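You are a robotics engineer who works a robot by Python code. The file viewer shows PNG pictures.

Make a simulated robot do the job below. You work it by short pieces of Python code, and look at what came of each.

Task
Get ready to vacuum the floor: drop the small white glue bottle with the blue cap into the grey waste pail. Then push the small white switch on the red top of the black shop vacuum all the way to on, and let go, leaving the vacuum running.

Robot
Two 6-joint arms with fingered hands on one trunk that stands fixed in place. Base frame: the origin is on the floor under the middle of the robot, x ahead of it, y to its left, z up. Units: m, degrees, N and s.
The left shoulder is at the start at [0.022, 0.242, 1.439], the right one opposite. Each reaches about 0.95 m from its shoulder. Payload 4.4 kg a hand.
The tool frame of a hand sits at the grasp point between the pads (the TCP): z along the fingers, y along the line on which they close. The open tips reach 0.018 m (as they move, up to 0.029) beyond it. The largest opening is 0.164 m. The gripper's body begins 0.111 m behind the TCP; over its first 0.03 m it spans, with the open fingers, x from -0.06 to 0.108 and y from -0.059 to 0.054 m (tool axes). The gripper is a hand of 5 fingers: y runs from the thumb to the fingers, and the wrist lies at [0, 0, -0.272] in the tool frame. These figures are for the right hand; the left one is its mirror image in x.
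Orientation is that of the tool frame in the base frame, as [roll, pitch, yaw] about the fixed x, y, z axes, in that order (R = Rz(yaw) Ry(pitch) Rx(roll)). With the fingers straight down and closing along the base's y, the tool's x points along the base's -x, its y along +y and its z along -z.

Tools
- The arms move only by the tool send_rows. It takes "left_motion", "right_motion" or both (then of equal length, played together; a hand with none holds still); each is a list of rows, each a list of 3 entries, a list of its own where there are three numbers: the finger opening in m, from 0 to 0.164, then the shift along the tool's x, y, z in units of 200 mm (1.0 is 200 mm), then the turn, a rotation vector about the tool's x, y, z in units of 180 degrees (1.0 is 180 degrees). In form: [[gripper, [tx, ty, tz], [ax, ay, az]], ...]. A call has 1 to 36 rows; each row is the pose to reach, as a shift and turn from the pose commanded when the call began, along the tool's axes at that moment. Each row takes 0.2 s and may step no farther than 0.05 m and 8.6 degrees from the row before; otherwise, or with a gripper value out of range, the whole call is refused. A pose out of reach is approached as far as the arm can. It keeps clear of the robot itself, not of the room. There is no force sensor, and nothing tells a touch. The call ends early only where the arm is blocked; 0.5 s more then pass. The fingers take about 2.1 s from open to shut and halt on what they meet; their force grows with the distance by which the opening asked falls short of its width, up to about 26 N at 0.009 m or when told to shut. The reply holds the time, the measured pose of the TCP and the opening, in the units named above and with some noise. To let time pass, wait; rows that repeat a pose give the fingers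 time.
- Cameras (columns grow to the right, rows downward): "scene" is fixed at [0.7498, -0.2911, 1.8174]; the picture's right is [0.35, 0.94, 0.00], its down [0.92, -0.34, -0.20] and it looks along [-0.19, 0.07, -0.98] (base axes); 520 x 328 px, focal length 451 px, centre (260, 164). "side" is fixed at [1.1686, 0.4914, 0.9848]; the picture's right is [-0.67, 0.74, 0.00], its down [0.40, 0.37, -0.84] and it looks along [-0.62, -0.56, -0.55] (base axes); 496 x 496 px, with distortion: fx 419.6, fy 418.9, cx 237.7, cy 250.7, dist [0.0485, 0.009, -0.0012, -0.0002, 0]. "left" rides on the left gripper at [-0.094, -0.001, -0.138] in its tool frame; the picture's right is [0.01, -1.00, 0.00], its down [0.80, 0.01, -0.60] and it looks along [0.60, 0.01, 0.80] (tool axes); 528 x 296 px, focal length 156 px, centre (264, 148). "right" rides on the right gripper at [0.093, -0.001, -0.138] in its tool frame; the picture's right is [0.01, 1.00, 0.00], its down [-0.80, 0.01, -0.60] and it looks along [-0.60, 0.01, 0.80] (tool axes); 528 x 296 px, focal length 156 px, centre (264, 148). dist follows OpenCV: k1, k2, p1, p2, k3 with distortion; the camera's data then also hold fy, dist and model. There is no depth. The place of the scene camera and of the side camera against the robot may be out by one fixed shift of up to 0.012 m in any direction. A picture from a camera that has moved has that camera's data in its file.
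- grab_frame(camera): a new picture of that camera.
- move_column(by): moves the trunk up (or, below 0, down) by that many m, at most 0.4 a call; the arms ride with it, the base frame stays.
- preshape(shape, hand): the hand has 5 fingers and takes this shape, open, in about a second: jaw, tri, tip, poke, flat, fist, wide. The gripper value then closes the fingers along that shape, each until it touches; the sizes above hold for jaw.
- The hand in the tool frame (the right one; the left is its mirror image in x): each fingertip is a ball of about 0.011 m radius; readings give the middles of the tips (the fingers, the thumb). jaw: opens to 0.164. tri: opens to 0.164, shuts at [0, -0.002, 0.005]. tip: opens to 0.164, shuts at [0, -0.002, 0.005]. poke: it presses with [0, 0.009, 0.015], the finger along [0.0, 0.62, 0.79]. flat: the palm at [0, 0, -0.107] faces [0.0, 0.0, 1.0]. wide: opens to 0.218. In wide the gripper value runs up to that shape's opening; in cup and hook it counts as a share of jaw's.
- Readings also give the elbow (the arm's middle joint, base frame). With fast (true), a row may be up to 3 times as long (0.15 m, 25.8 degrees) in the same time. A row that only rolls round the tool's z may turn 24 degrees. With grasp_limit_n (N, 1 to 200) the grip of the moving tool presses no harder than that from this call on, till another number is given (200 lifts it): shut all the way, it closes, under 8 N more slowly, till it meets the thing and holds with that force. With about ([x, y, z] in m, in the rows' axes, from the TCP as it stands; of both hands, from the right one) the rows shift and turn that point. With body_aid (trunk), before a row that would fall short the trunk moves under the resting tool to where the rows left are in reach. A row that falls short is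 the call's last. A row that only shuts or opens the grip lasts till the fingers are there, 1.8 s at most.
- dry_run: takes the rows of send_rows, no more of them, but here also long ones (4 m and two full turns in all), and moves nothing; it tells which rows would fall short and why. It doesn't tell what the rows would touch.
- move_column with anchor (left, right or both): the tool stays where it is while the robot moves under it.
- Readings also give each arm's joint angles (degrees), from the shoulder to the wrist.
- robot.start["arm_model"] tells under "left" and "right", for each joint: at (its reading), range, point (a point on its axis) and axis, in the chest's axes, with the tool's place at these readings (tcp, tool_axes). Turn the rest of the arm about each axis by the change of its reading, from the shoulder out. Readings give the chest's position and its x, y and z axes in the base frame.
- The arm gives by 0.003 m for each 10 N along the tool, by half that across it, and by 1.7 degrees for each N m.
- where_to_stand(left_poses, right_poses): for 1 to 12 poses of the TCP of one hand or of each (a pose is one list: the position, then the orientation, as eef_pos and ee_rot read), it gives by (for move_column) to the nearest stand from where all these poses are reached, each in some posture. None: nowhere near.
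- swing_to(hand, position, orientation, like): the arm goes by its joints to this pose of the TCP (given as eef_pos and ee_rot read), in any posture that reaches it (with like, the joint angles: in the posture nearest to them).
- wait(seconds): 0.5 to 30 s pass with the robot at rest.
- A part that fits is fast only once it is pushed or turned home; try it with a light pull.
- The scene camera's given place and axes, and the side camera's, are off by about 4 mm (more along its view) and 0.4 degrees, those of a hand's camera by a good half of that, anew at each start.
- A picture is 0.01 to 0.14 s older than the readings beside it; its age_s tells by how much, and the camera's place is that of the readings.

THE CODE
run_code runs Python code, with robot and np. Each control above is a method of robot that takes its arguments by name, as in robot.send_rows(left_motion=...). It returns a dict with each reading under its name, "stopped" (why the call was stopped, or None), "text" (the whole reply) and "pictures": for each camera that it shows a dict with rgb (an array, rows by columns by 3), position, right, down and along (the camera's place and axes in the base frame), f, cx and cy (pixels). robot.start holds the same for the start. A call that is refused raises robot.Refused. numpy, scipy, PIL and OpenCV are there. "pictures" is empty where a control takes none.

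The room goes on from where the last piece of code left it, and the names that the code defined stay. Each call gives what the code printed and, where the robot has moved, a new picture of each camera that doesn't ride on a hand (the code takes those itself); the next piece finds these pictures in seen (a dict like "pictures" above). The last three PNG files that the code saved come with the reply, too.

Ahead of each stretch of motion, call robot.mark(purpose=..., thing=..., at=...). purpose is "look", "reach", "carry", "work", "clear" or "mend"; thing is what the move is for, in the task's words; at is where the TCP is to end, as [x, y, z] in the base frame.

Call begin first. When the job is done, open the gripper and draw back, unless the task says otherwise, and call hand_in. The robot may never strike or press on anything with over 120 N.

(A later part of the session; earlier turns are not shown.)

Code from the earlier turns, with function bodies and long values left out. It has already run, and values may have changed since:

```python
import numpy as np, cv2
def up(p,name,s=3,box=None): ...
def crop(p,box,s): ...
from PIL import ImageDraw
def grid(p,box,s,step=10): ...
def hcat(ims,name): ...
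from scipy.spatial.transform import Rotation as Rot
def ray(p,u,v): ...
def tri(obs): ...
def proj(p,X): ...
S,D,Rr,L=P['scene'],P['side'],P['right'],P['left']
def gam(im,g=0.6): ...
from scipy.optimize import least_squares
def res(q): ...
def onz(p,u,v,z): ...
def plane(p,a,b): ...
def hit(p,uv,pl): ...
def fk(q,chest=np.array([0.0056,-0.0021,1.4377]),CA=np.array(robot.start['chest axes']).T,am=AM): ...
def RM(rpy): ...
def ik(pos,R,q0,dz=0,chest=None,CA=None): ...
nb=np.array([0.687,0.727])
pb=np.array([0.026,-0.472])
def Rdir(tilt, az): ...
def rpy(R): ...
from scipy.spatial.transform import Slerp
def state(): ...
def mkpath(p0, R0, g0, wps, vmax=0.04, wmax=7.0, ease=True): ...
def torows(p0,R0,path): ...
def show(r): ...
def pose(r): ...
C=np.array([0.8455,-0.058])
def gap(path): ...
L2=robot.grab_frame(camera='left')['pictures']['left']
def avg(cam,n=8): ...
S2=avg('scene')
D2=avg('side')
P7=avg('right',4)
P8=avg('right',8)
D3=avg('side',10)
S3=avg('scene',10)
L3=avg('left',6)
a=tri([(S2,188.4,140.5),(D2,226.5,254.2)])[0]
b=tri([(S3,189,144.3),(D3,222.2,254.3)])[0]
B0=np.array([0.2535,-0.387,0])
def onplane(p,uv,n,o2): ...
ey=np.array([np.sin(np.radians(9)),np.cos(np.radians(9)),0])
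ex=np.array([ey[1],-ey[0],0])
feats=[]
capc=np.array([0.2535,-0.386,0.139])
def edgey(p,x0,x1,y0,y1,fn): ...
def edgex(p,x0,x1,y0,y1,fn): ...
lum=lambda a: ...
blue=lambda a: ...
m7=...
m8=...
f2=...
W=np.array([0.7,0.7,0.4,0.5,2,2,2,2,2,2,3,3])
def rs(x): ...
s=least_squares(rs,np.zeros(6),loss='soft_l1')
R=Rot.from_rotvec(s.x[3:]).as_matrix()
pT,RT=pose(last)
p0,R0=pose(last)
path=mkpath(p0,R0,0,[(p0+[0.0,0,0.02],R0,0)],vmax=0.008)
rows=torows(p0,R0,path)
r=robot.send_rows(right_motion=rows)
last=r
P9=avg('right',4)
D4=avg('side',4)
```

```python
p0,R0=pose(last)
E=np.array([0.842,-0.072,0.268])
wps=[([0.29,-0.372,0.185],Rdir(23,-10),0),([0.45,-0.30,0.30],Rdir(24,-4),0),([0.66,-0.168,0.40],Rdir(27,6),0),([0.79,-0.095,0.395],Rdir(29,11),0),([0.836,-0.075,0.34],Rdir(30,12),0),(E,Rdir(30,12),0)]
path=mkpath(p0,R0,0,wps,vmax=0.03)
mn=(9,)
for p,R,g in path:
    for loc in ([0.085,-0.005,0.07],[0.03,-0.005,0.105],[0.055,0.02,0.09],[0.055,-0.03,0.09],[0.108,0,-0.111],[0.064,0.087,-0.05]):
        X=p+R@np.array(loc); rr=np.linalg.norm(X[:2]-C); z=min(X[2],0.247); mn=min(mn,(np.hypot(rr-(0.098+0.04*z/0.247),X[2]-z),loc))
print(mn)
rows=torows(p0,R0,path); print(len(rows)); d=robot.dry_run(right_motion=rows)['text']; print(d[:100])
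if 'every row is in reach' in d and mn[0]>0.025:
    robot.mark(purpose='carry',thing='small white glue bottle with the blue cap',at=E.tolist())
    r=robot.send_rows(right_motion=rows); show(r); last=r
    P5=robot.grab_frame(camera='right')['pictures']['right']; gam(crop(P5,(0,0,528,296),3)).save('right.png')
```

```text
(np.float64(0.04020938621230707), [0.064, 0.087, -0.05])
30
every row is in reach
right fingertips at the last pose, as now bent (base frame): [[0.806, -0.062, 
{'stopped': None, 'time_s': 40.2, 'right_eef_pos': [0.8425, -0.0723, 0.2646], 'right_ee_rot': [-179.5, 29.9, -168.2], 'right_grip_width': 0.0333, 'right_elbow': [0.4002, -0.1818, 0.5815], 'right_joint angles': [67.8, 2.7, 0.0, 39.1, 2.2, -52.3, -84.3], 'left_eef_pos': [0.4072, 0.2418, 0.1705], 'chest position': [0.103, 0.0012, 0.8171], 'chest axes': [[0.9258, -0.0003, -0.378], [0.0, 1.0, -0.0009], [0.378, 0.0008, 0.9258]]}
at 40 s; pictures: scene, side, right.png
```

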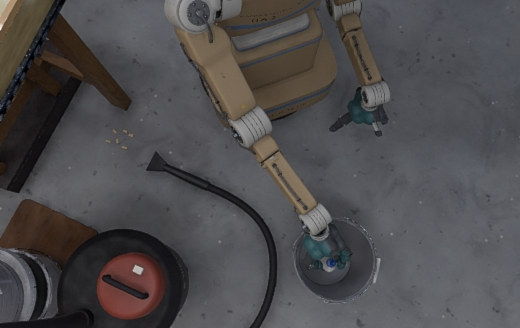

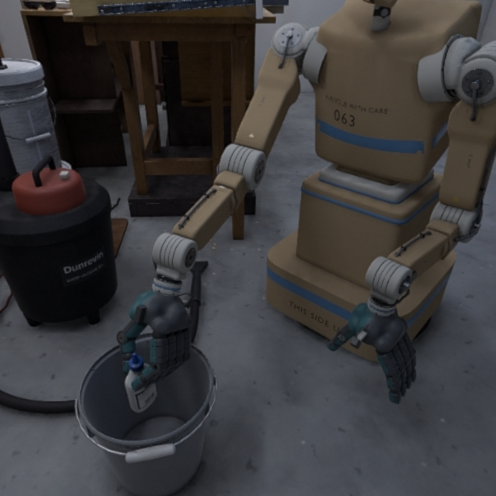

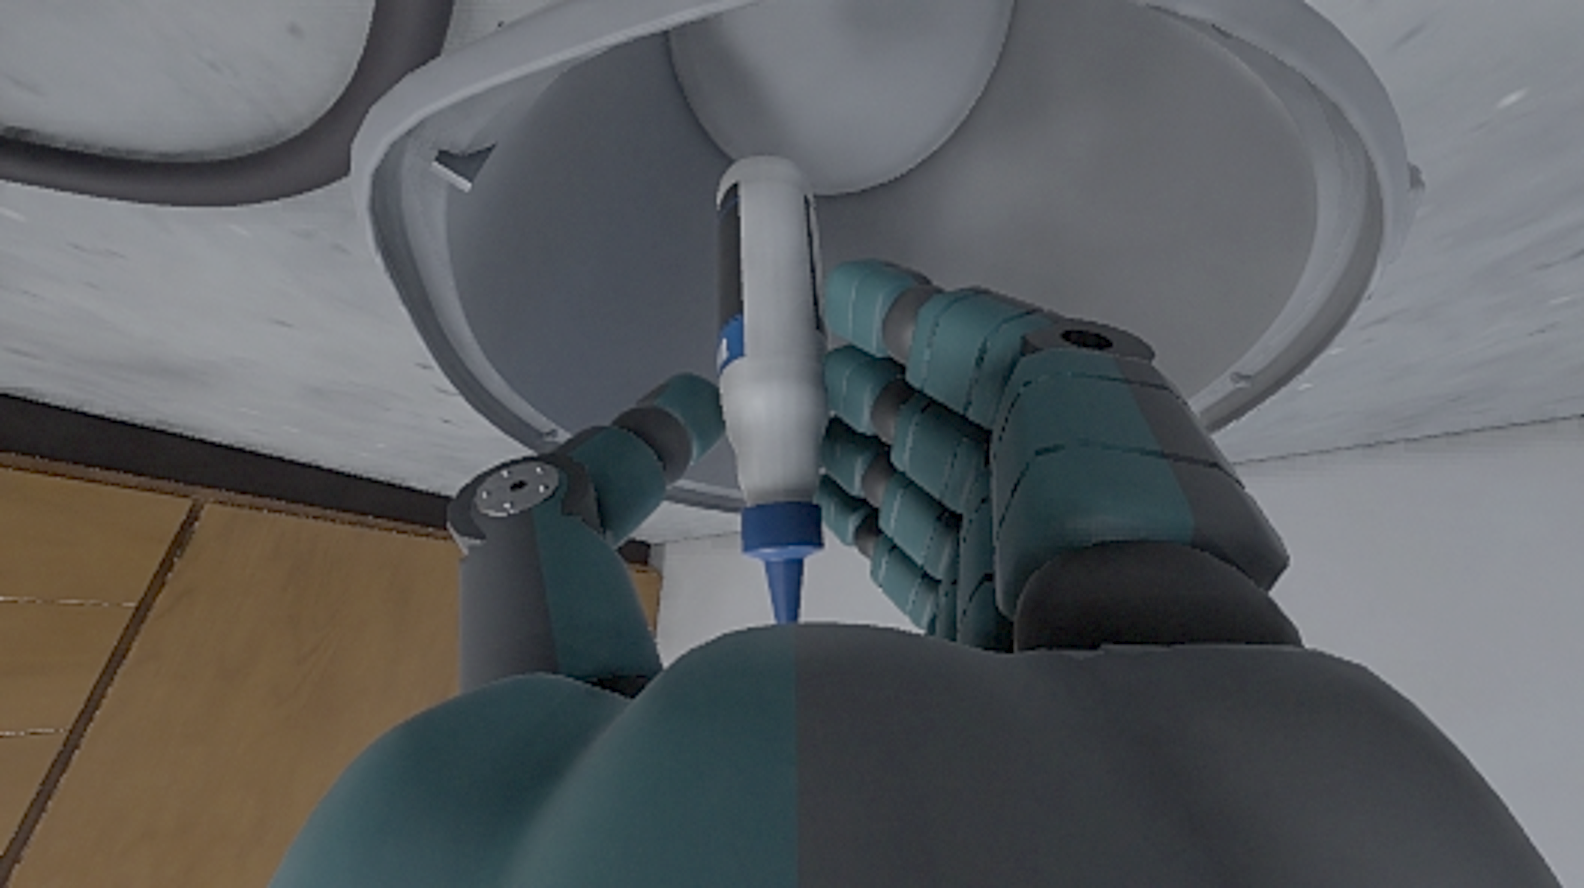

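```python
p0,R0=pose(last)
SW=np.array([0.666,-0.619,0.518])
Rs=Rdir(27,-32)
H=SW+np.array([-0.02,0.015,0.075])
wps=[([0.83,-0.085,0.34],Rdir(30,10),0.08),([0.77,-0.22,0.49],Rdir(30,-3),0.08),([0.69,-0.44,0.605],Rdir(28,-20),0.08),(H,Rs,0.08)]
path=mkpath(p0,R0,0.08,wps,vmax=0.04)
ch=np.array(last['chest position']);CA=np.array(last['chest axes']).T; q=np.array(last['right_joint angles'])
for p,R,g in path[::3]+[path[-1],(SW,Rs,0)]:
    q,e,pts=ik(p,R,q,chest=ch,CA=CA); print(p,q.round(0),round(e,4),pts[3],((pts[3][:2]-pb)@nb).round(3),((pts[5][:2]-pb)@nb).round(3))
rows=torows(p0,R0,path); print(len(rows)); d=robot.dry_run(right_motion=rows)['text']; print(d[:100])
if 'every row is in reach' in d:
    robot.mark(purpose='clear',thing='small white glue bottle with the blue cap',at=p0.round(3).tolist())
    r=robot.send_rows(right_motion=[[0.08,[0,0,0],[0,0,0]]]); show(r)
    Pa=robot.grab_frame(camera='right')['pictures']['right']; gam(crop(Pa,(0,0,528,296),2)).save('a.png')
    last=r
```

```text
[ 0.84  -0.073  0.281] [ 67.   3.   0.  42.   3. -55. -84.] 0.0 [ 0.397 -0.184  0.578] 0.464 0.739
[ 0.819 -0.104  0.381] [ 61.   5.   0.  70.   3. -77. -82.] 0.0 [ 0.374 -0.209  0.552] 0.43 0.705
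[ 0.784 -0.186  0.464] [ 58.  14.   0.  90.   7. -94. -75.] 0.0 [ 0.368 -0.265  0.547] 0.386 0.635
[ 0.748 -0.275  0.532] [  56.   28.    0.  101.   19. -105.  -66.] 0.0 [ 0.369 -0.349  0.571] 0.325 0.56
[ 0.712 -0.374  0.591] [  55.   48.    0.  105.   37. -108.  -54.] 0.0 [ 0.349 -0.456  0.634] 0.234 0.48
[ 0.678 -0.48   0.605] [ 46.  69.   0. 103.  53. -98. -46.] 0.0 [ 0.286 -0.54   0.707] 0.129 0.398
[ 0.65  -0.588  0.596] [ 34.  84.   0.  95.  65. -82. -45.] 0.0 [ 0.226 -0.578  0.778] 0.06 0.317
[ 0.646 -0.604  0.593] [ 32.  86.   0.  94.  67. -80. -45.] 0.0 [ 0.22  -0.58   0.786] 0.055 0.306
[ 0.666 -0.619  0.518] [ 34.  73.   0.  87.  55. -79. -51.] 0.0 [ 0.237 -0.561  0.713] 0.08 0.308
20
every row is in reach
right fingertips at the last pose, as now bent (base frame): [[0.629, -0.573, 
{'stopped': None, 'time_s': 41.9, 'right_eef_pos': [0.8431, -0.0718, 0.2647], 'right_ee_rot': [-179.4, 29.9, -168.1], 'right_grip_width': 0.0835, 'right_elbow': [0.3978, -0.1822, 0.5833], 'right_joint angles': [68.1, 2.7, 0.0, 38.6, 2.2, -52.0, -84.3], 'left_eef_pos': [0.4083, 0.242, 0.1701], 'chest position': [0.1027, 0.0013, 0.8171], 'chest axes': [[0.9259, -0.0004, -0.3777], [0.0, 1.0, -0.0009], [0.3777, 0.0009, 0.9259]]}
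at 42 s; pictures: scene, side, a.png
```

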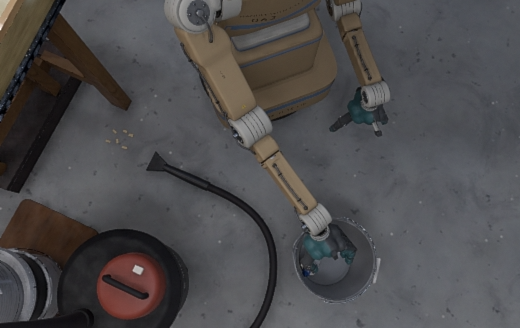

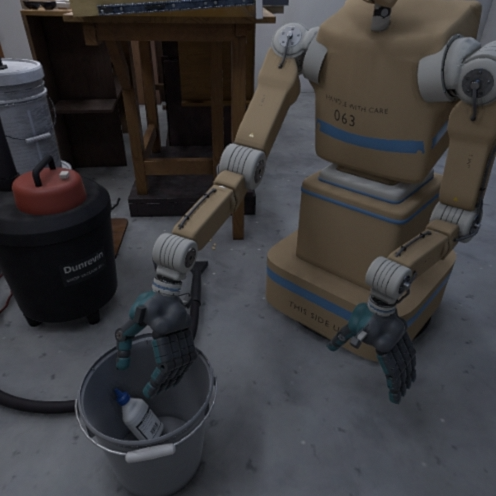

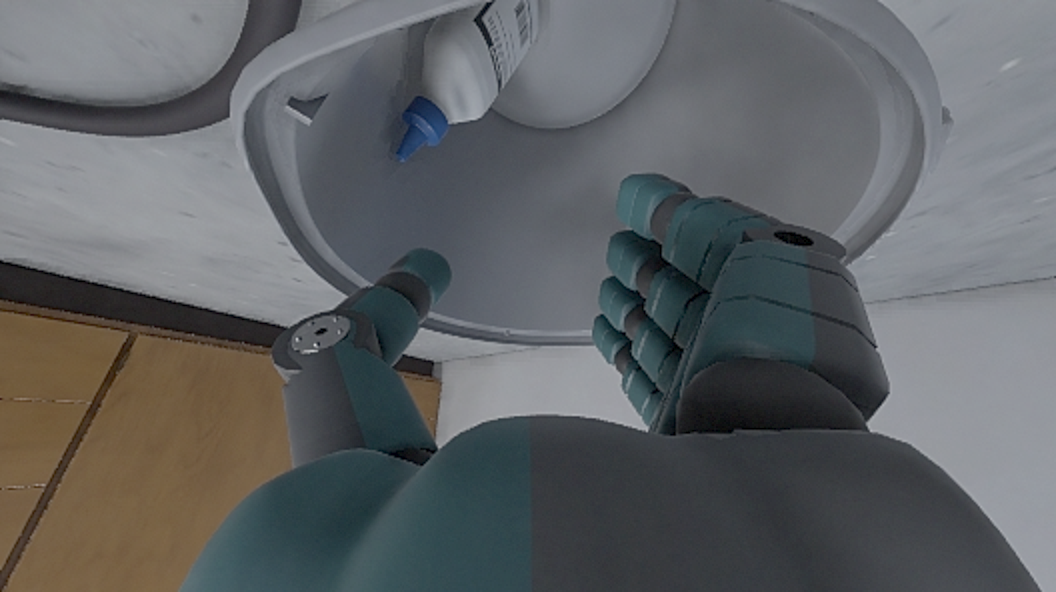

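```python
robot.mark(purpose='reach',thing='small white switch on the red top of the shop vacuum',at=[0.666,-0.619,0.53])
r=robot.preshape(shape='poke',hand='right'); show(r); last=r; print(r['right_fingertips'])
Pa=avg('right',3); gam(crop(Pa,(0,0,528,296),3)).save('a.png')
Da=avg('side',6); Sa=avg('scene',6)
hcat([gam(grid(Da,(100,270,220,410),7)),gam(grid(Sa,(285,195,385,305),8))],'b.png')
```

```text
{'stopped': None, 'time_s': 43.5, 'right_eef_pos': [0.8429, -0.0717, 0.2646], 'right_ee_rot': [-179.5, 29.9, -168.1], 'right_grip_width': 0.0002, 'right_elbow': [0.3978, -0.1822, 0.5833], 'right_joint angles': [68.1, 2.7, 0.0, 38.7, 2.2, -52.1, -84.3], 'left_eef_pos': [0.4082, 0.2421, 0.1701], 'chest position': [0.1027, 0.0013, 0.8171], 'chest axes': [[0.926, -0.0003, -0.3776], [0.0, 1.0, -0.001], [0.3776, 0.0009, 0.926]]}
[[0.0425, 0.0307, -0.0116], [0.0137, 0.0315, -0.0109], [-0.0143, 0.0307, -0.0114], [-0.0427, 0.0312, -0.0113], [0.0001, 0.0214, -0.0099]]
at 43 s; pictures: scene, side, a.png, b.png
```

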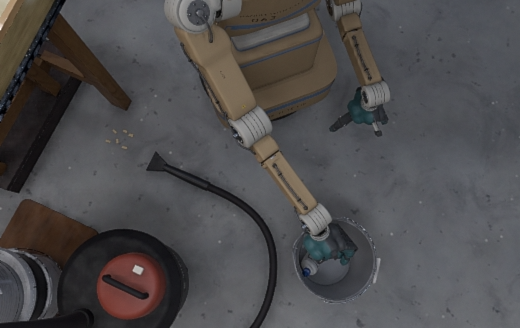

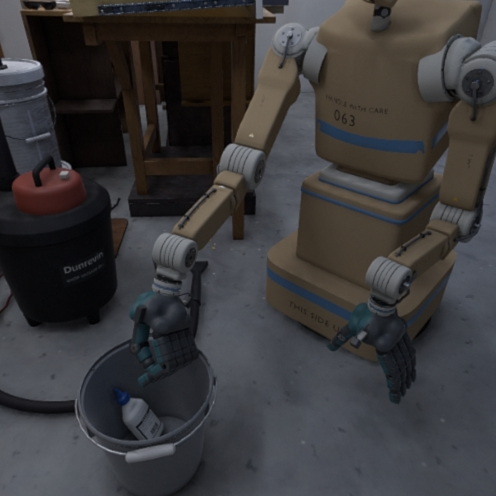

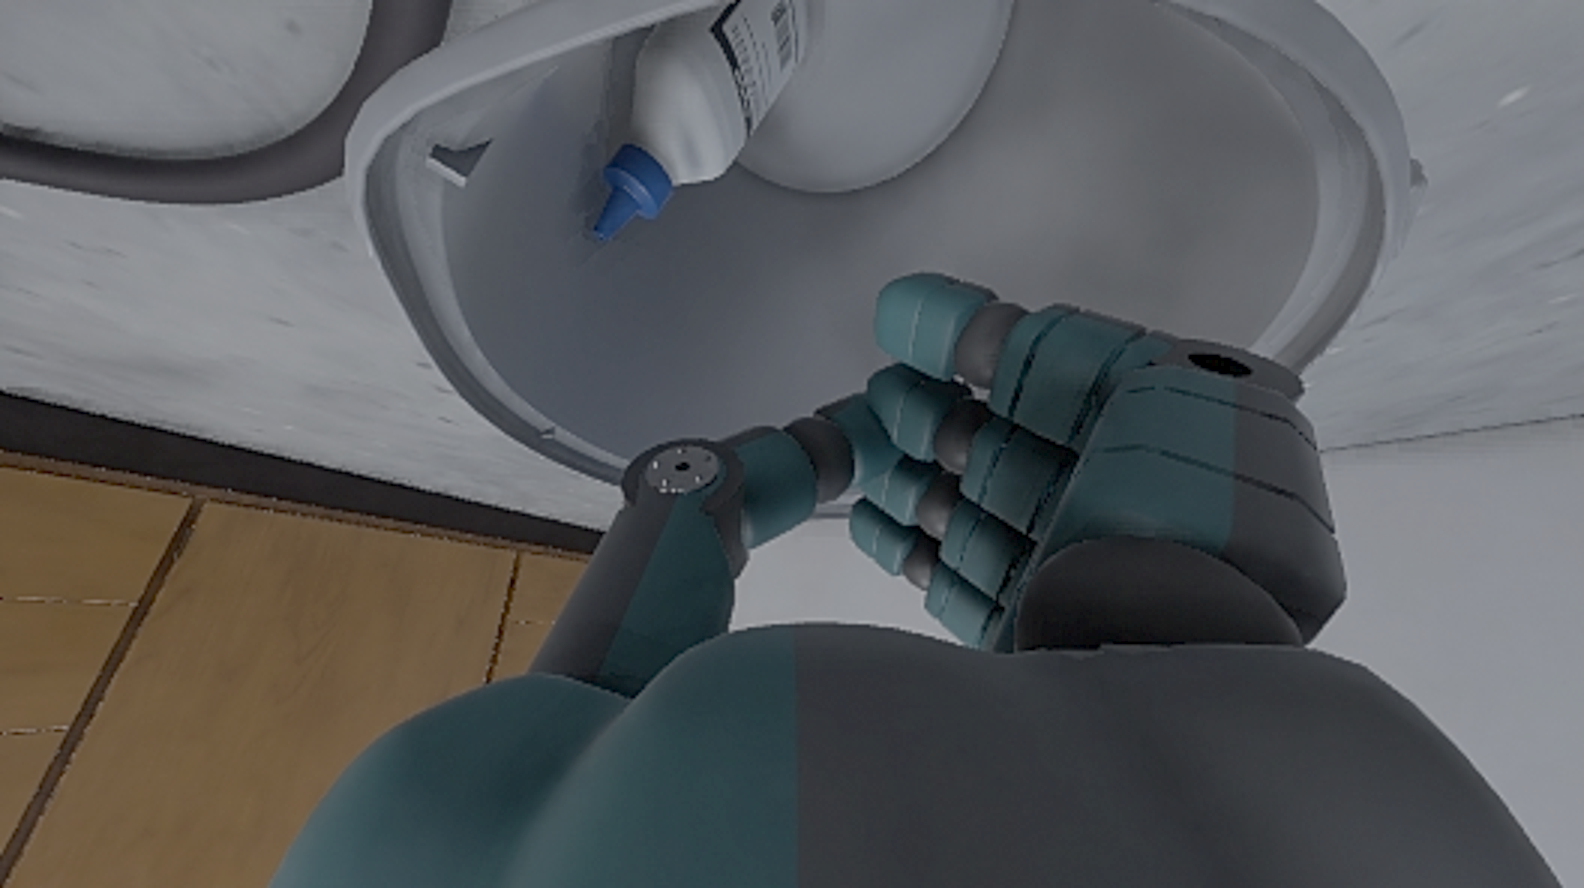

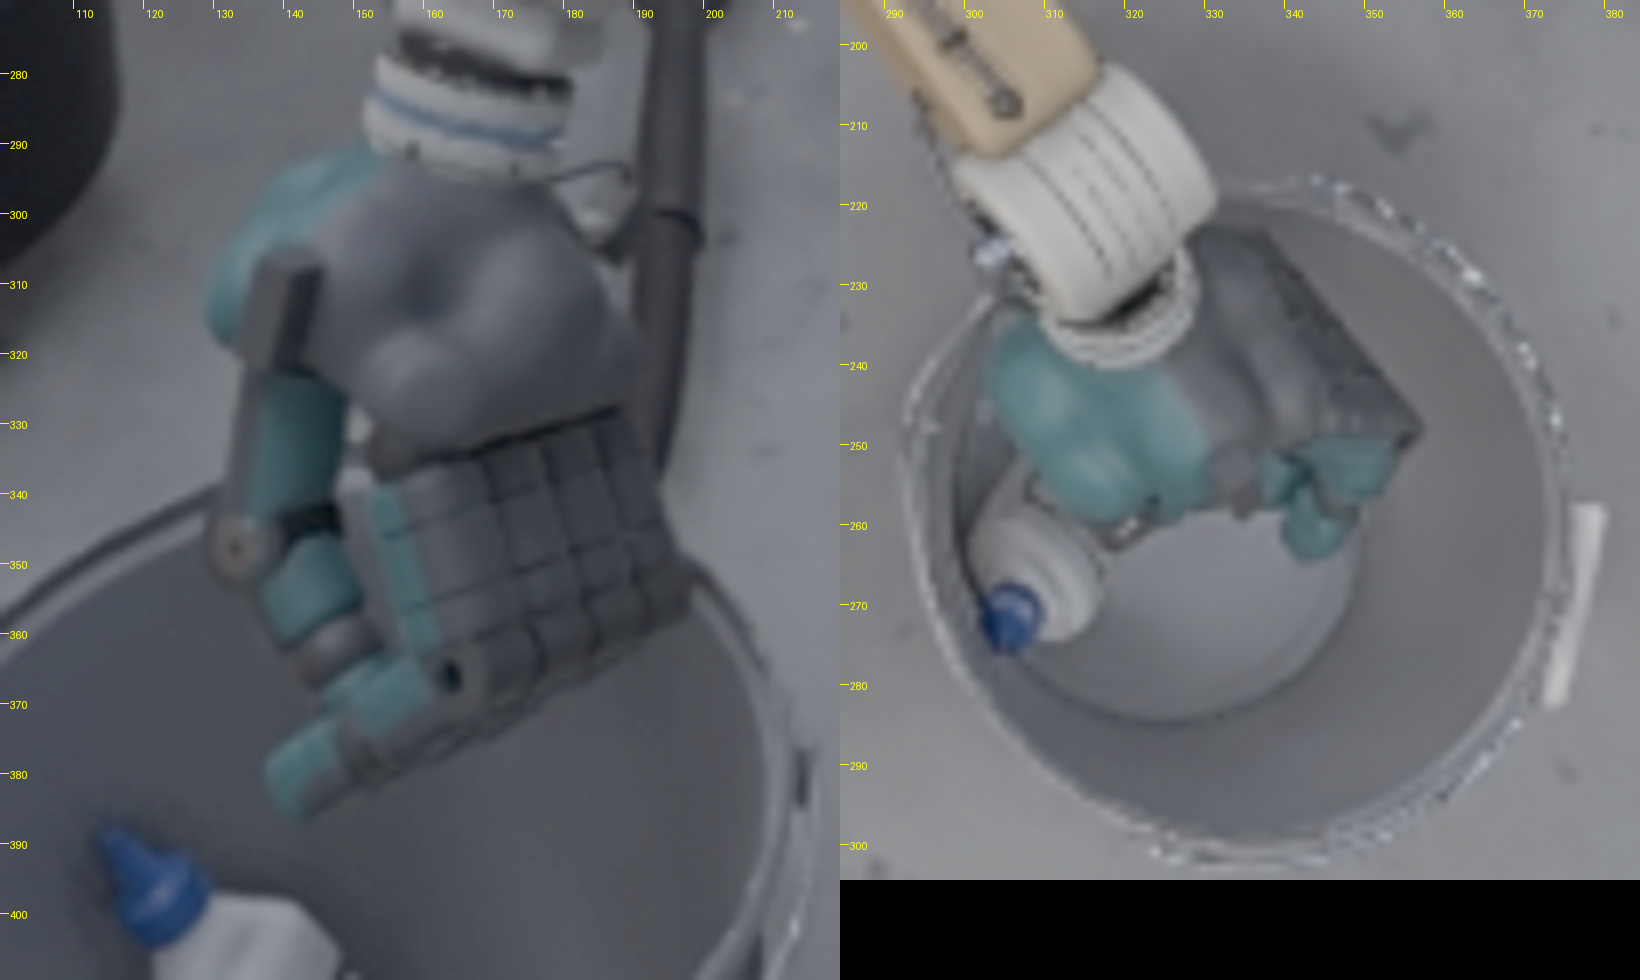

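```python
def Rt(tilt,az,yaw):
    ax=np.array([np.sin(np.radians(az)),-np.cos(np.radians(az)),0])
    return Rot.from_rotvec(ax*np.radians(tilt)).as_matrix()@RM([180,0,180+yaw])
print(Rt(27,-32,-32)-Rdir(27,-32))
qs=np.array([40,60,0,80,45,-80,-50.])
for tilt,az in [(10,-32),(15,-32),(20,-32),(27,-32),(15,-70),(20,-70),(27,-70),(20,-110),(30,-110),(40,-60),(50,-50),(20,10)]:
    out=[]
    for h in (0.06,0.0):
        q,e,pts=ik(SW+[0,0,h],Rt(tilt,az,-32),qs,chest=ch,CA=CA); out.append((q.round(0)[[1,3,5]].tolist(),round(float(e),3),pts[3].round(2).tolist(),float(((pts[3][:2]-pb)@nb).round(3))))
    print(tilt,az,out)
S4=avg('scene',16); D5=avg('side',16)
hcat([gam(grid(S4,(120,252,156,288),20,5),0.8),gam(grid(D5,(46,156,82,192),20,5),0.8)],'a.png')
```

```text
[[-0. -0.  0.]
 [-0.  0.  0.]
 [-0. -0.  0.]]
10 -32 [([68.0, 65.0, -104.0], 0.0, [0.33, -0.53, 0.73], 0.166), ([65.0, 65.0, -98.0], 0.0, [0.32, -0.52, 0.71], 0.162)]
15 -32 [([71.0, 73.0, -98.0], 0.0, [0.3, -0.54, 0.73], 0.137), ([68.0, 72.0, -93.0], 0.0, [0.29, -0.54, 0.7], 0.135)]
20 -32 [([74.0, 79.0, -92.0], 0.0, [0.27, -0.55, 0.74], 0.111), ([70.0, 79.0, -87.0], 0.0, [0.27, -0.55, 0.71], 0.11)]
27 -32 [([79.0, 87.0, -83.0], 0.0, [0.24, -0.57, 0.75], 0.077), ([73.0, 87.0, -79.0], 0.0, [0.24, -0.56, 0.71], 0.08)]
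15 -70 [([64.0, 69.0, -108.0], 0.0, [0.34, -0.51, 0.72], 0.188), ([61.0, 68.0, -103.0], 0.0, [0.33, -0.51, 0.69], 0.184)]
20 -70 [([64.0, 75.0, -108.0], 0.0, [0.33, -0.51, 0.71], 0.179), ([61.0, 74.0, -102.0], 0.0, [0.32, -0.51, 0.68], 0.176)]
27 -70 [([63.0, 81.0, -107.0], 0.0, [0.32, -0.51, 0.7], 0.171), ([59.0, 80.0, -101.0], 0.0, [0.31, -0.51, 0.67], 0.169)]
20 -110 [([55.0, 54.0, -115.0], 0.004, [0.4, -0.46, 0.73], 0.265), ([53.0, 54.0, -110.0], 0.0, [0.39, -0.46, 0.7], 0.259)]
30 -110 [([50.0, 53.0, -115.0], 0.009, [0.41, -0.44, 0.71], 0.292), ([48.0, 56.0, -112.0], 0.0, [0.4, -0.44, 0.68], 0.282)]
40 -60 [([65.0, 96.0, -98.0], 0.0, [0.28, -0.53, 0.68], 0.126), ([60.0, 94.0, -93.0], 0.0, [0.27, -0.52, 0.65], 0.129)]
50 -50 [([70.0, 105.0, -85.0], 0.0, [0.23, -0.56, 0.69], 0.075), ([62.0, 102.0, -81.0], 0.0, [0.22, -0.54, 0.64], 0.084)]
20 10 [([78.0, 69.0, -86.0], 0.0, [0.26, -0.56, 0.76], 0.098), ([74.0, 69.0, -81.0], 0.0, [0.26, -0.56, 0.73], 0.099)]
at 43 s; pictures: a.png
```

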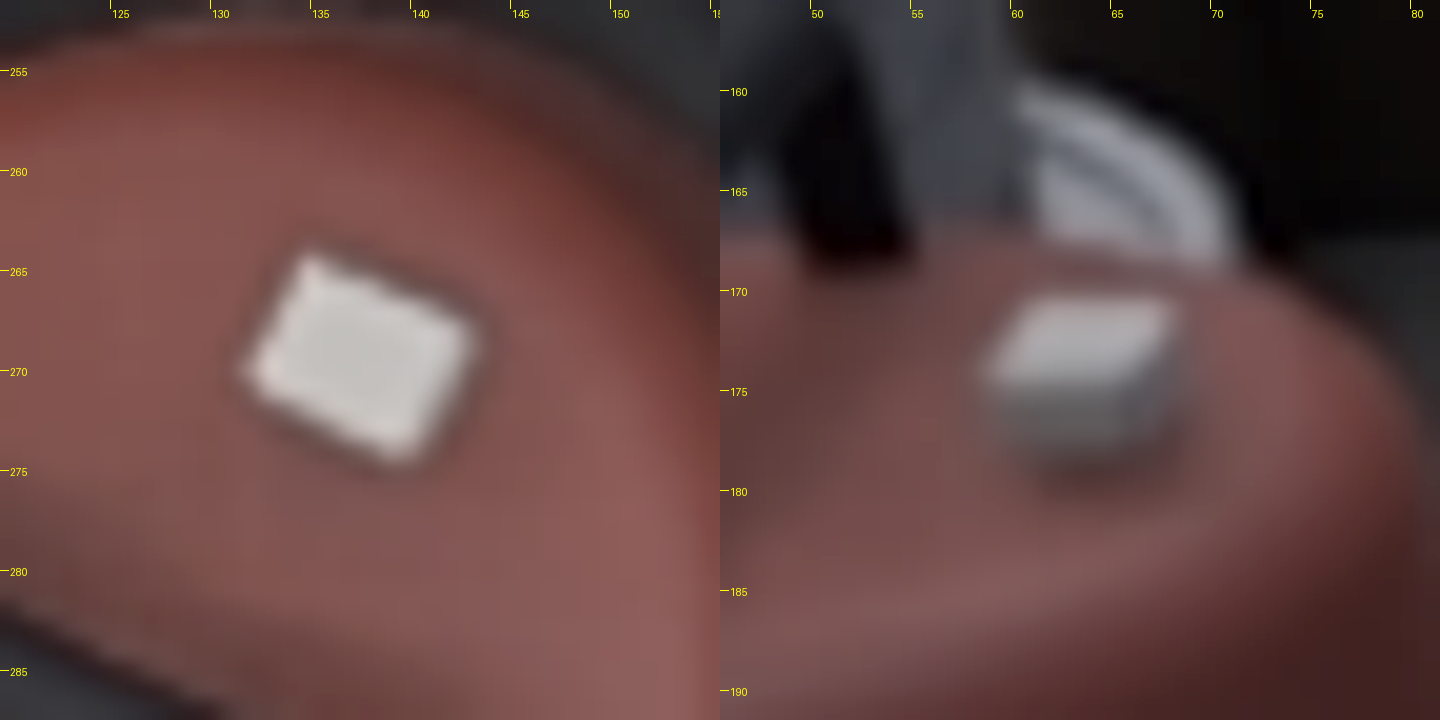

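```python
p0,R0=pose(last)
H=np.array([0.662,-0.56,0.585]); Rh=Rt(8,-50,5)
wps=[([0.83,-0.085,0.335],Rdir(29,11),0.164),([0.775,-0.21,0.455],Rt(22,0,9),0.164),([0.70,-0.42,0.57],Rt(12,-30,6),0.164),(H,Rh,0.164)]
path=mkpath(p0,R0,0.164,wps,vmax=0.04)
q=np.array(last['right_joint angles']); cl=9;em=0
for i,(p,R,g) in enumerate(path):
    q,e,pts=ik(p,R,q,chest=ch,CA=CA); cl=min(cl,(pts[3][:2]-pb)@nb); em=max(em,e)
    if i%3==0 or i==len(path)-1: print(p,q.round(0),round(e,4),pts[3],((pts[3][:2]-pb)@nb).round(3))
rows=torows(p0,R0,path); print(len(rows),cl,em); d=robot.dry_run(right_motion=rows)['text']; print(d[:300])
if 'every row is in reach' in d and cl>0.15:
    robot.mark(purpose='reach',thing='small white switch on the red top of the shop vacuum',at=H.tolist())
    r=robot.send_rows(right_motion=rows); show(r); last=r; print(r['right_fingertips'])
    Q1=avg('right',12); gam(crop(Q1,(0,0,528,296),3),0.8).save('a.png')
    u,v=proj(Q1,SW)[0].astype(int); hcat([gam(grid(Q1,(u-35,v-30,u+35,v+30),16,5),0.8)],'b.png')
```

```text
[ 0.841 -0.073  0.28 ] [ 67.   3.   0.  42.   3. -55. -85.] 0.0 [ 0.398 -0.184  0.579] 0.465
[ 0.817 -0.107  0.372] [ 62.   6.   0.  67.   5. -77. -85.] 0.0 [ 0.381 -0.212  0.558] 0.433
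[ 0.782 -0.193  0.443] [ 61.  16.   0.  82.  11. -96. -85.] 0.0 [ 0.384 -0.27   0.563] 0.393
[ 0.748 -0.281  0.505] [  62.   28.    0.   89.   22. -110.  -84.] 0.0 [ 0.394 -0.341  0.593] 0.347
[ 0.714 -0.375  0.557] [  62.   43.    0.   89.   36. -115.  -83.] 0.0067 [ 0.385 -0.421  0.641] 0.284
[ 0.683 -0.477  0.579] [  61.   56.    0.   83.   47. -115.  -88.] 0.0017 [ 0.36  -0.481  0.687] 0.222
[ 0.662 -0.56   0.585] [  60.   64.    0.   74.   51. -112.  -97.] 0.0 [ 0.34  -0.511  0.719] 0.187
19 0.18688123707508789 0.008114509291617727
right hand would fall short: row 13, 14, 15 (row 13: joint 5 at its end (1 is at the shoulder); short by 0.025 m and 2.0 degrees; another posture of the arm reaches the last pose; with body_aid the robot looks for a place from which the rows are in reach)
right fingertips at the last pose, as now be
at 43 s; pictures: scene, side
```

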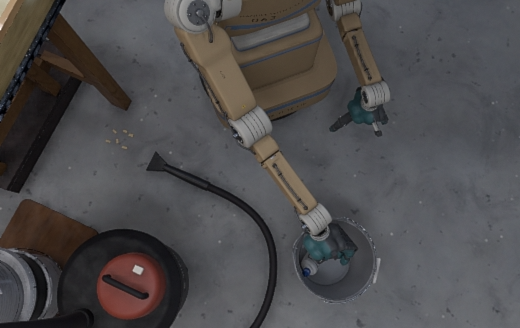

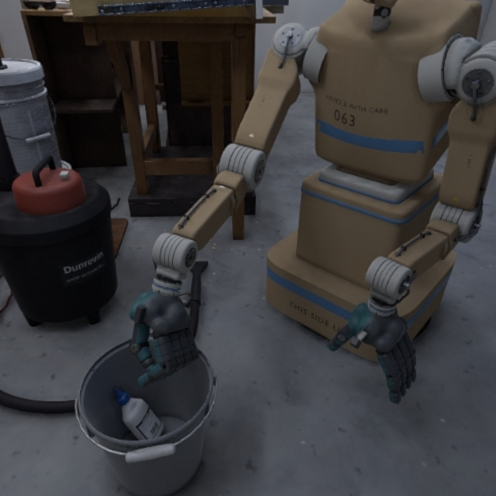

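```python
H=np.array([0.662,-0.562,0.582]); Rh=Rt(11,-30,5)
wps=[([0.83,-0.085,0.335],Rdir(30,11),0.164),([0.78,-0.21,0.45],Rt(28,3,9),0.164),([0.705,-0.42,0.562],Rt(20,-12,6),0.164),(H,Rh,0.164)]
path=mkpath(p0,R0,0.164,wps,vmax=0.04)
q=np.array(last['right_joint angles']); cl=9;em=0
for i,(p,R,g) in enumerate(path):
    q,e,pts=ik(p,R,q,chest=ch,CA=CA); cl=min(cl,(pts[3][:2]-pb)@nb); em=max(em,e)
    if i%3==0 or i==len(path)-1: print(p,q.round(0),round(e,4),pts[3],((pts[3][:2]-pb)@nb).round(3))
rows=torows(p0,R0,path); print(len(rows),cl,em); d=robot.dry_run(right_motion=rows)['text']; print(d[:300])
if 'every row is in reach' in d and cl>0.15:
    robot.mark(purpose='reach',thing='small white switch on the red top of the shop vacuum',at=H.tolist())
    r=robot.send_rows(right_motion=rows); show(r); last=r; print(r['right_fingertips'])
    Q1=avg('right',12); gam(crop(Q1,(0,0,528,296),3),0.8).save('a.png')
    u,v=proj(Q1,SW)[0].astype(int); hcat([gam(grid(Q1,(u-35,v-30,u+35,v+30),16,5),0.8)],'b.png')
```

```text
[ 0.841 -0.073  0.28 ] [ 67.   3.   0.  42.   3. -55. -85.] 0.0 [ 0.397 -0.184  0.578] 0.464
[ 0.818 -0.107  0.371] [ 61.   6.   0.  69.   5. -76. -85.] 0.0 [ 0.373 -0.213  0.551] 0.427
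[ 0.785 -0.196  0.44 ] [ 57.  16.   0.  86.  11. -91. -85.] 0.0 [ 0.366 -0.278  0.547] 0.375
[ 0.752 -0.284  0.501] [  56.   30.    0.   95.   24. -102.  -82.] 0.0 [ 0.366 -0.361  0.574] 0.315
[ 0.718 -0.38   0.55 ] [  55.   47.    0.   97.   40. -106.  -79.] 0.0 [ 0.353 -0.448  0.629] 0.242
[ 0.686 -0.48   0.574] [  53.   62.    0.   90.   54. -105.  -83.] 0.0 [ 0.323 -0.51   0.689] 0.176
[ 0.662 -0.562  0.582] [  54.   68.    0.   78.   57. -106.  -93.] 0.0 [ 0.315 -0.529  0.722] 0.157
19 0.15740924455781036 1.137849311968721e-08
every row is in reach
right fingertips at the last pose, as now bent (base frame): [[0.617, -0.538, 0.582], [0.646, -0.535, 0.587], [0.673, -0.532, 0.591], [0.702, -0.53, 0.596], [0.661, -0.544, 0.589]]
{'stopped': None, 'time_s': 48.5, 'right_eef_pos': [0.6632, -0.5659, 0.5806], 'right_ee_rot': [-173.9, 8.9, -174.3], 'right_grip_width': 0.0002, 'right_elbow': [0.3114, -0.5337, 0.7236], 'right_joint angles': [54.6, 68.4, 0.0, 78.2, 57.8, -106.3, -93.6], 'left_eef_pos': [0.4083, 0.2416, 0.1706], 'chest position': [0.1023, -0.0027, 0.8172], 'chest axes': [[0.9262, 0.0008, -0.377], [0.0, 1.0, 0.0023], [0.377, -0.0022, 0.9262]]}
[[0.043, 0.0103, -0.032], [0.0146, 0.0106, -0.0322], [-0.014, 0.0097, -0.0321], [-0.0428, 0.0102, -0.0317], [-0.0003, -0.0004, 0.0031]]
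at 49 s; pictures: scene, side, a.png, b.png
```

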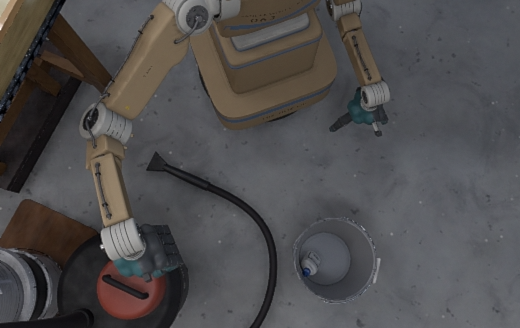

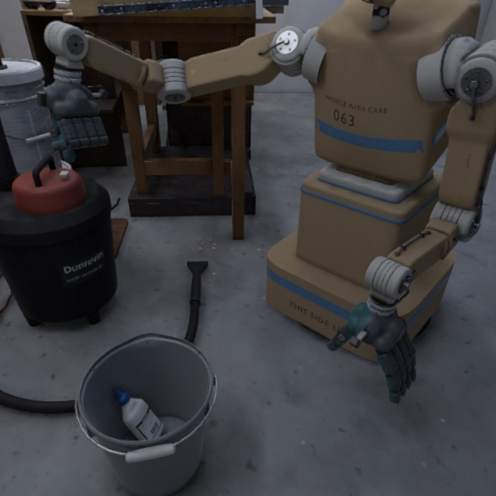

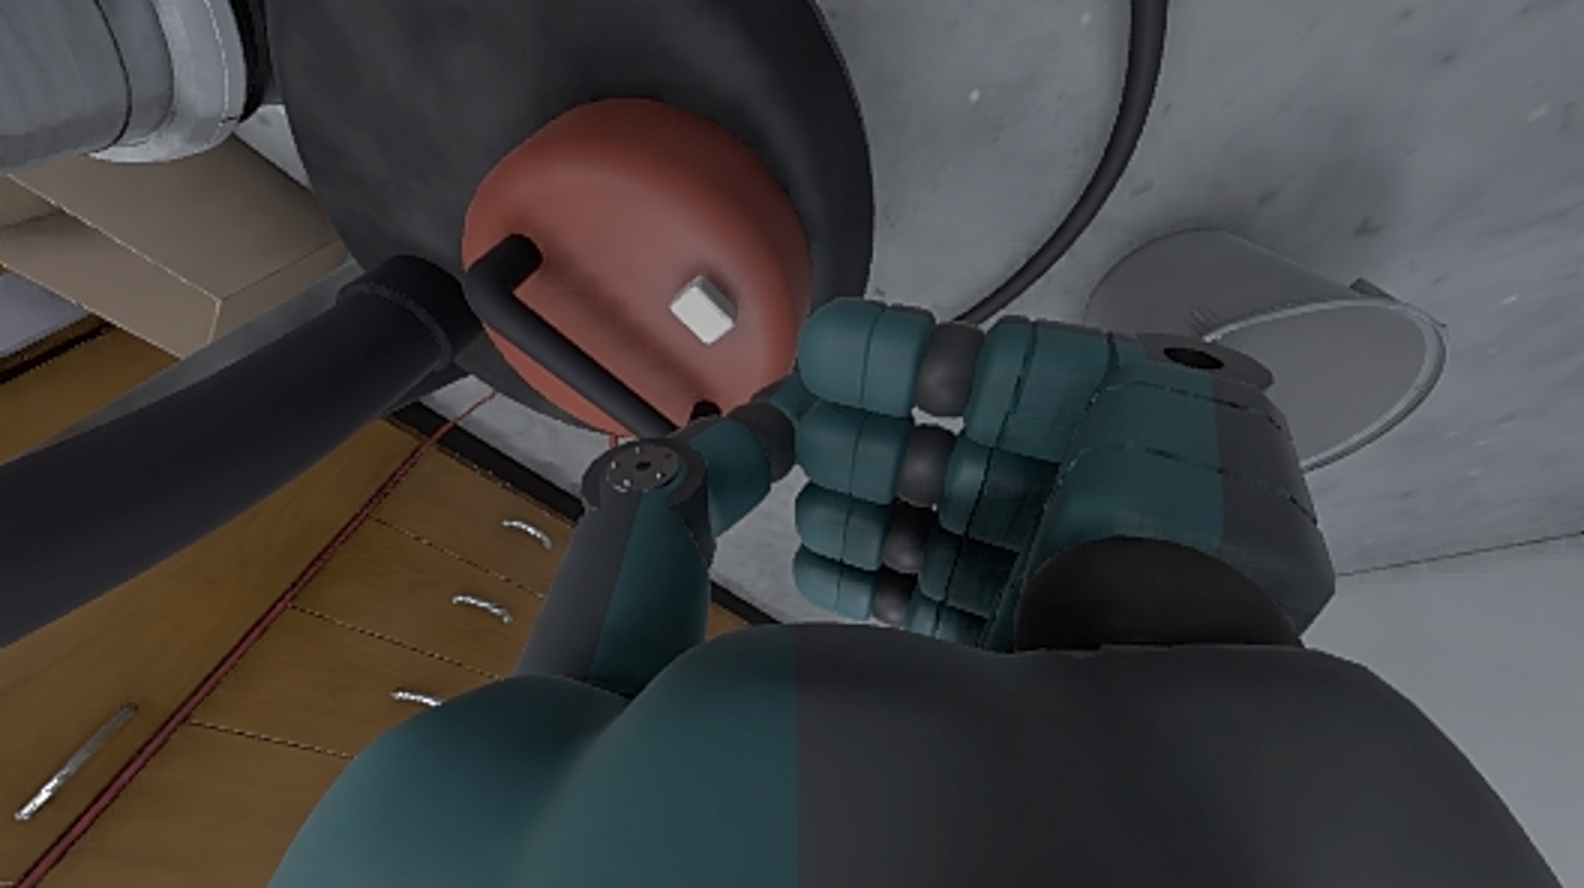

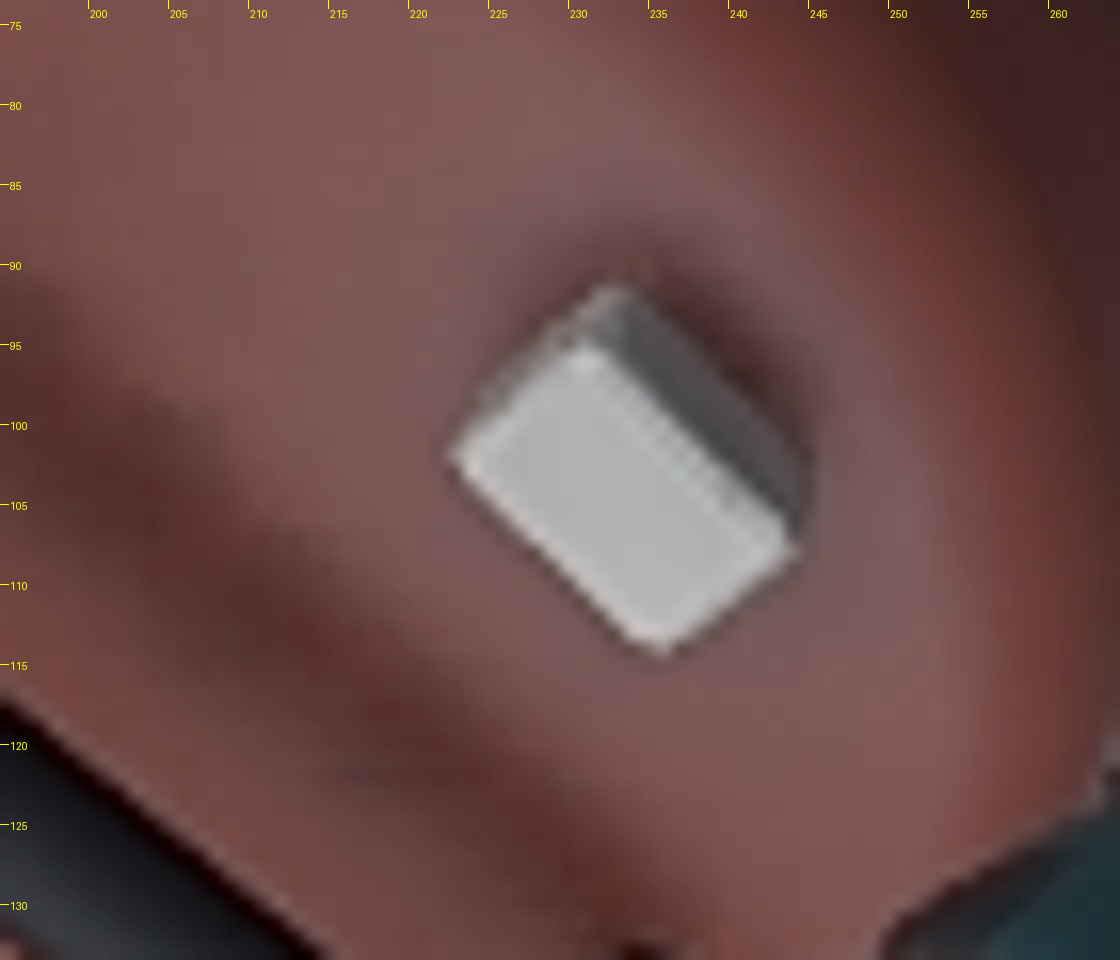

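```python
cq=[(230.8,95),(244.2,107.7),(235.5,114.5),(222.7,102)]
cs=[(134.8,264.2),(143.3,268),(139.8,274.7),(131.6,270.3)]
cd=[(68.3,170.4),(65.8,174.6),(58.6,174.3),(61.3,170.4)]
cr=[(216.3,160),(222.8,163.8),(219.8,166.6),(214.2,162.7)]
for name,f in [('Q+S+D',lambda i:[(Q1,*cq[i]),(S4,*cs[i]),(D5,*cd[i])]),('Q+R',lambda i:[(Q1,*cq[i]),(Rr,*cr[i])]),('Q+D',lambda i:[(Q1,*cq[i]),(D5,*cd[i])]),('Q+S',lambda i:[(Q1,*cq[i]),(S4,*cs[i])])]:
    X=[tri(f(i)) for i in range(4)]; print(name,np.mean([x[0] for x in X],0),[x[0].tolist() for x in X],X[0][1])
X=np.array([onz(Q1,*c,0.518) for c in cq]); print(X, np.linalg.norm(X[1]-X[0]),np.linalg.norm(X[2]-X[1]))
o,d=ray(Q1,233,91.3); t=np.linalg.norm(X[0][:2]-o[:2])/np.linalg.norm(d[:2]); print('lower corner',o+d*t)
pT,RT=pose(last); th=pT+RT@np.array([0,0,0.0035]); print('thumb',th,proj(D,th),proj(S,th),proj(Q1,th))
D6=avg('side',12); im=grid(D6,(30,110,110,200),11,10); dr=ImageDraw.Draw(im); u,v=proj(D,th)[0]; u=(u-30+.5)*11; v=(v-110+.5)*11; rr=0.011*420/1.0*11
dr.ellipse([u-rr,v-rr,u+rr,v+rr],outline=(255,255,0)); gam(im,0.7).save('a.png')
print('handle',tri([(Q1,163,92),(S,105,278),(D,49,157.5)]), 'foot',tri([(Q1,174,85),(D,52,168)]))
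```

```text
Q+S+D [ 0.665 -0.62   0.519] [[0.6494, -0.6225, 0.5205], [0.6671, -0.6047, 0.5184], [0.6807, -0.6183, 0.5189], [0.6623, -0.6355, 0.52]] [0.0057, 0.0065, 0.0031]
Q+R [ 0.67  -0.618  0.511] [[0.6565, -0.6223, 0.509], [0.6704, -0.6015, 0.5137], [0.683, -0.614, 0.5151], [0.6702, -0.6338, 0.508]] [0.0022, 0.0022]
Q+D [ 0.668 -0.616  0.519] [[0.6527, -0.6183, 0.5202], [0.6703, -0.6013, 0.5178], [0.6837, -0.6142, 0.5186], [0.6658, -0.6309, 0.5199]] [0.002, 0.002]
Q+S [ 0.661 -0.618  0.527] [[0.6459, -0.6195, 0.5301], [0.6633, -0.6024, 0.5269], [0.6774, -0.6163, 0.5247], [0.6588, -0.6327, 0.5269]] [0.0052, 0.0052]
[[ 0.652 -0.618  0.518]
 [ 0.668 -0.6    0.518]
 [ 0.681 -0.613  0.518]
 [ 0.664 -0.629  0.518]] 0.023861736743268053 0.018215279981931648
lower corner [ 0.652 -0.617  0.507]
thumb [ 0.664 -0.566  0.577] [[ 70.615 156.893]] [[152.932 263.137]] [[264.434 137.605]]
handle (array([ 0.656, -0.708,  0.533]), [0.0078, 0.0048, 0.0053]) foot (array([ 0.659, -0.703,  0.505]), [0.0029, 0.0029])
at 49 s; pictures: a.png
```

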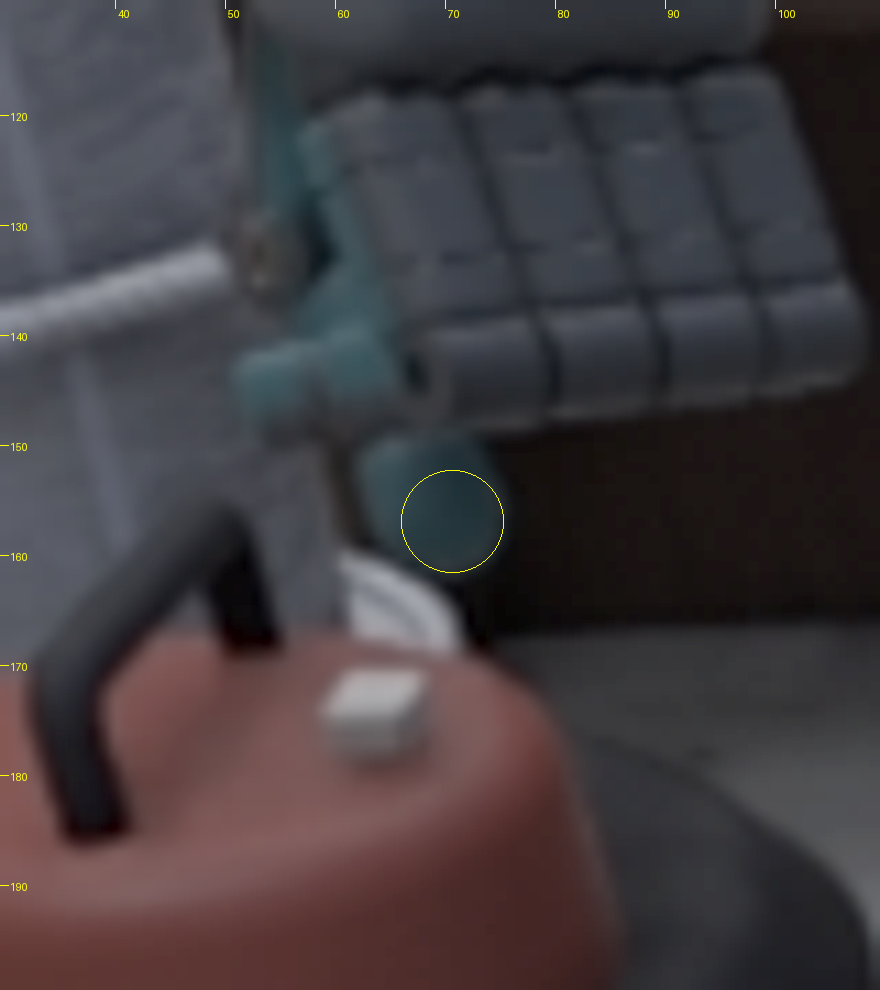

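```python
SW=np.array([0.6675,-0.616,0.518])
def seg(a,b,n=12): return np.linspace(a,b,n)
hp=[(p,0.012) for x in (-0.043,-0.014,0.014,0.043) for p in seg([x,0.01,-0.032],[x,0.072,-0.037])]+[(p,0.012) for p in seg([0,0,0.003],[0,-0.04,-0.041])]+[(p,0.016) for p in seg([0,-0.04,-0.041],[0,-0.04,-0.11])]
hb=seg([0.657,-0.707,0.539],[0.739,-0.621,0.539],40)
def hclear(p,R):
    return min(np.linalg.norm(hb-(p+R@l),axis=1).min()-r-0.008 for l,r in hp), min((p+R@l)[2]-r for l,r in hp[:48])
def tcp_for(R,ball): return np.array(ball)-R@np.array([0,0,0.003])
for tilt,az,yaw in [(11,-30,5),(15,-55,5),(15,-55,20),(15,-55,35),(18,-50,25),(20,-55,30)]:
    R=Rt(tilt,az,yaw); p=tcp_for(R,SW+[0,0,0.011-0.01]); q,e,pts=ik(p,R,last['right_joint angles'],chest=ch,CA=CA)
    print(tilt,az,yaw,np.round(hclear(p,R),3),q.round(0),round(e,4),((pts[3][:2]-pb)@nb).round(3),pts[3])
Rp=Rt(17,-58,22)
p0,R0=pose(last)
A=tcp_for(Rp,SW+[0,0,0.011+0.012])
path=mkpath(p0,R0,0.164,[((p0+A)/2+[0,-0.006,0.006],Slerp([0,1],Rot.from_matrix([R0,Rp]))(0.6).as_matrix(),0.164),(A,Rp,0.164)],vmax=0.022)
q,e,pts=ik(A,Rp,last['right_joint angles'],chest=ch,CA=CA); cl=(pts[3][:2]-pb)@nb; hc=min(hclear(p,R)[0] for p,R,g in path); print(A,q,cl,hc)
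rows=torows(p0,R0,path); d=robot.dry_run(right_motion=rows)['text']; print(len(rows),d[:300])
if 'every row is in reach' in d and cl>0.14 and hc>0.015:
    robot.mark(purpose='reach',thing='small white switch on the red top of the shop vacuum',at=A.tolist())
    r=robot.send_rows(right_motion=rows); show(r); last=r; print(r['right_fingertips'])
    Q2=avg('right',8); D7=avg('side',12)
    hcat([gam(grid(Q2,(220,85,310,175),10,5),0.8),gam(grid(D7,(35,135,95,195),15,5),0.7)],'b.png')
    print(proj(Q2,SW),proj(D,SW))
```

```text
11 -30 5 [0.02  0.532] [  52.   66.    0.   67.   54.  -97. -103.] 0.0 0.157 [ 0.311 -0.526  0.707]
15 -55 5 [0.025 0.524] [  52.   64.    0.   72.   46.  -99. -100.] 0.0 0.163 [ 0.314 -0.52   0.695]
15 -55 20 [0.021 0.525] [  52.   64.    0.   72.   46.  -99. -115.] 0.0 0.163 [ 0.314 -0.52   0.695]
15 -55 35 [0.019 0.527] [  52.   64.    0.   72.   46.  -99. -130.] 0.0 0.163 [ 0.314 -0.52   0.695]
18 -50 25 [0.023 0.52 ] [  48.   65.    0.   76.   47.  -96. -117.] 0.0 0.145 [ 0.297 -0.529  0.694]
20 -55 30 [0.024 0.519] [  48.   64.    0.   78.   44.  -97. -121.] 0.0 0.148 [ 0.298 -0.526  0.689]
[ 0.667 -0.615  0.544] [  52.544   64.751    0.      74.113   44.67  -101.439 -116.078] 0.1621313167305264 0.031776052929006975
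6 every row is in reach
right fingertips at the last pose, as now bent (base frame): [[0.62, -0.614, 0.57], [0.646, -0.603, 0.572], [0.672, -0.593, 0.573], [0.699, -0.582, 0.575], [0.668, -0.616, 0.542]]
{'stopped': None, 'time_s': 50.1, 'right_eef_pos': [0.6678, -0.6141, 0.5436], 'right_ee_rot': [-163.4, 3.0, -157.6], 'right_grip_width': 0.0002, 'right_elbow': [0.306, -0.5264, 0.7037], 'right_joint angles': [52.2, 65.4, 0.0, 76.0, 45.5, -102.3, -114.8], 'left_eef_pos': [0.4082, 0.2421, 0.1711], 'chest position': [0.1022, -0.0028, 0.8172], 'chest axes': [[0.9263, 0.0009, -0.3769], [0.0, 1.0, 0.0024], [0.3769, -0.0022, 0.9263]]}
[[0.043, 0.0103, -0.032], [0.0146, 0.0106, -0.0322], [-0.014, 0.0097, -0.0321], [-0.0428, 0.0102, -0.0317], [-0.0003, -0.0004, 0.0031]]
[[269.348 125.436]] [[ 64.752 173.189]]
at 50 s; pictures: scene, side, b.png
```

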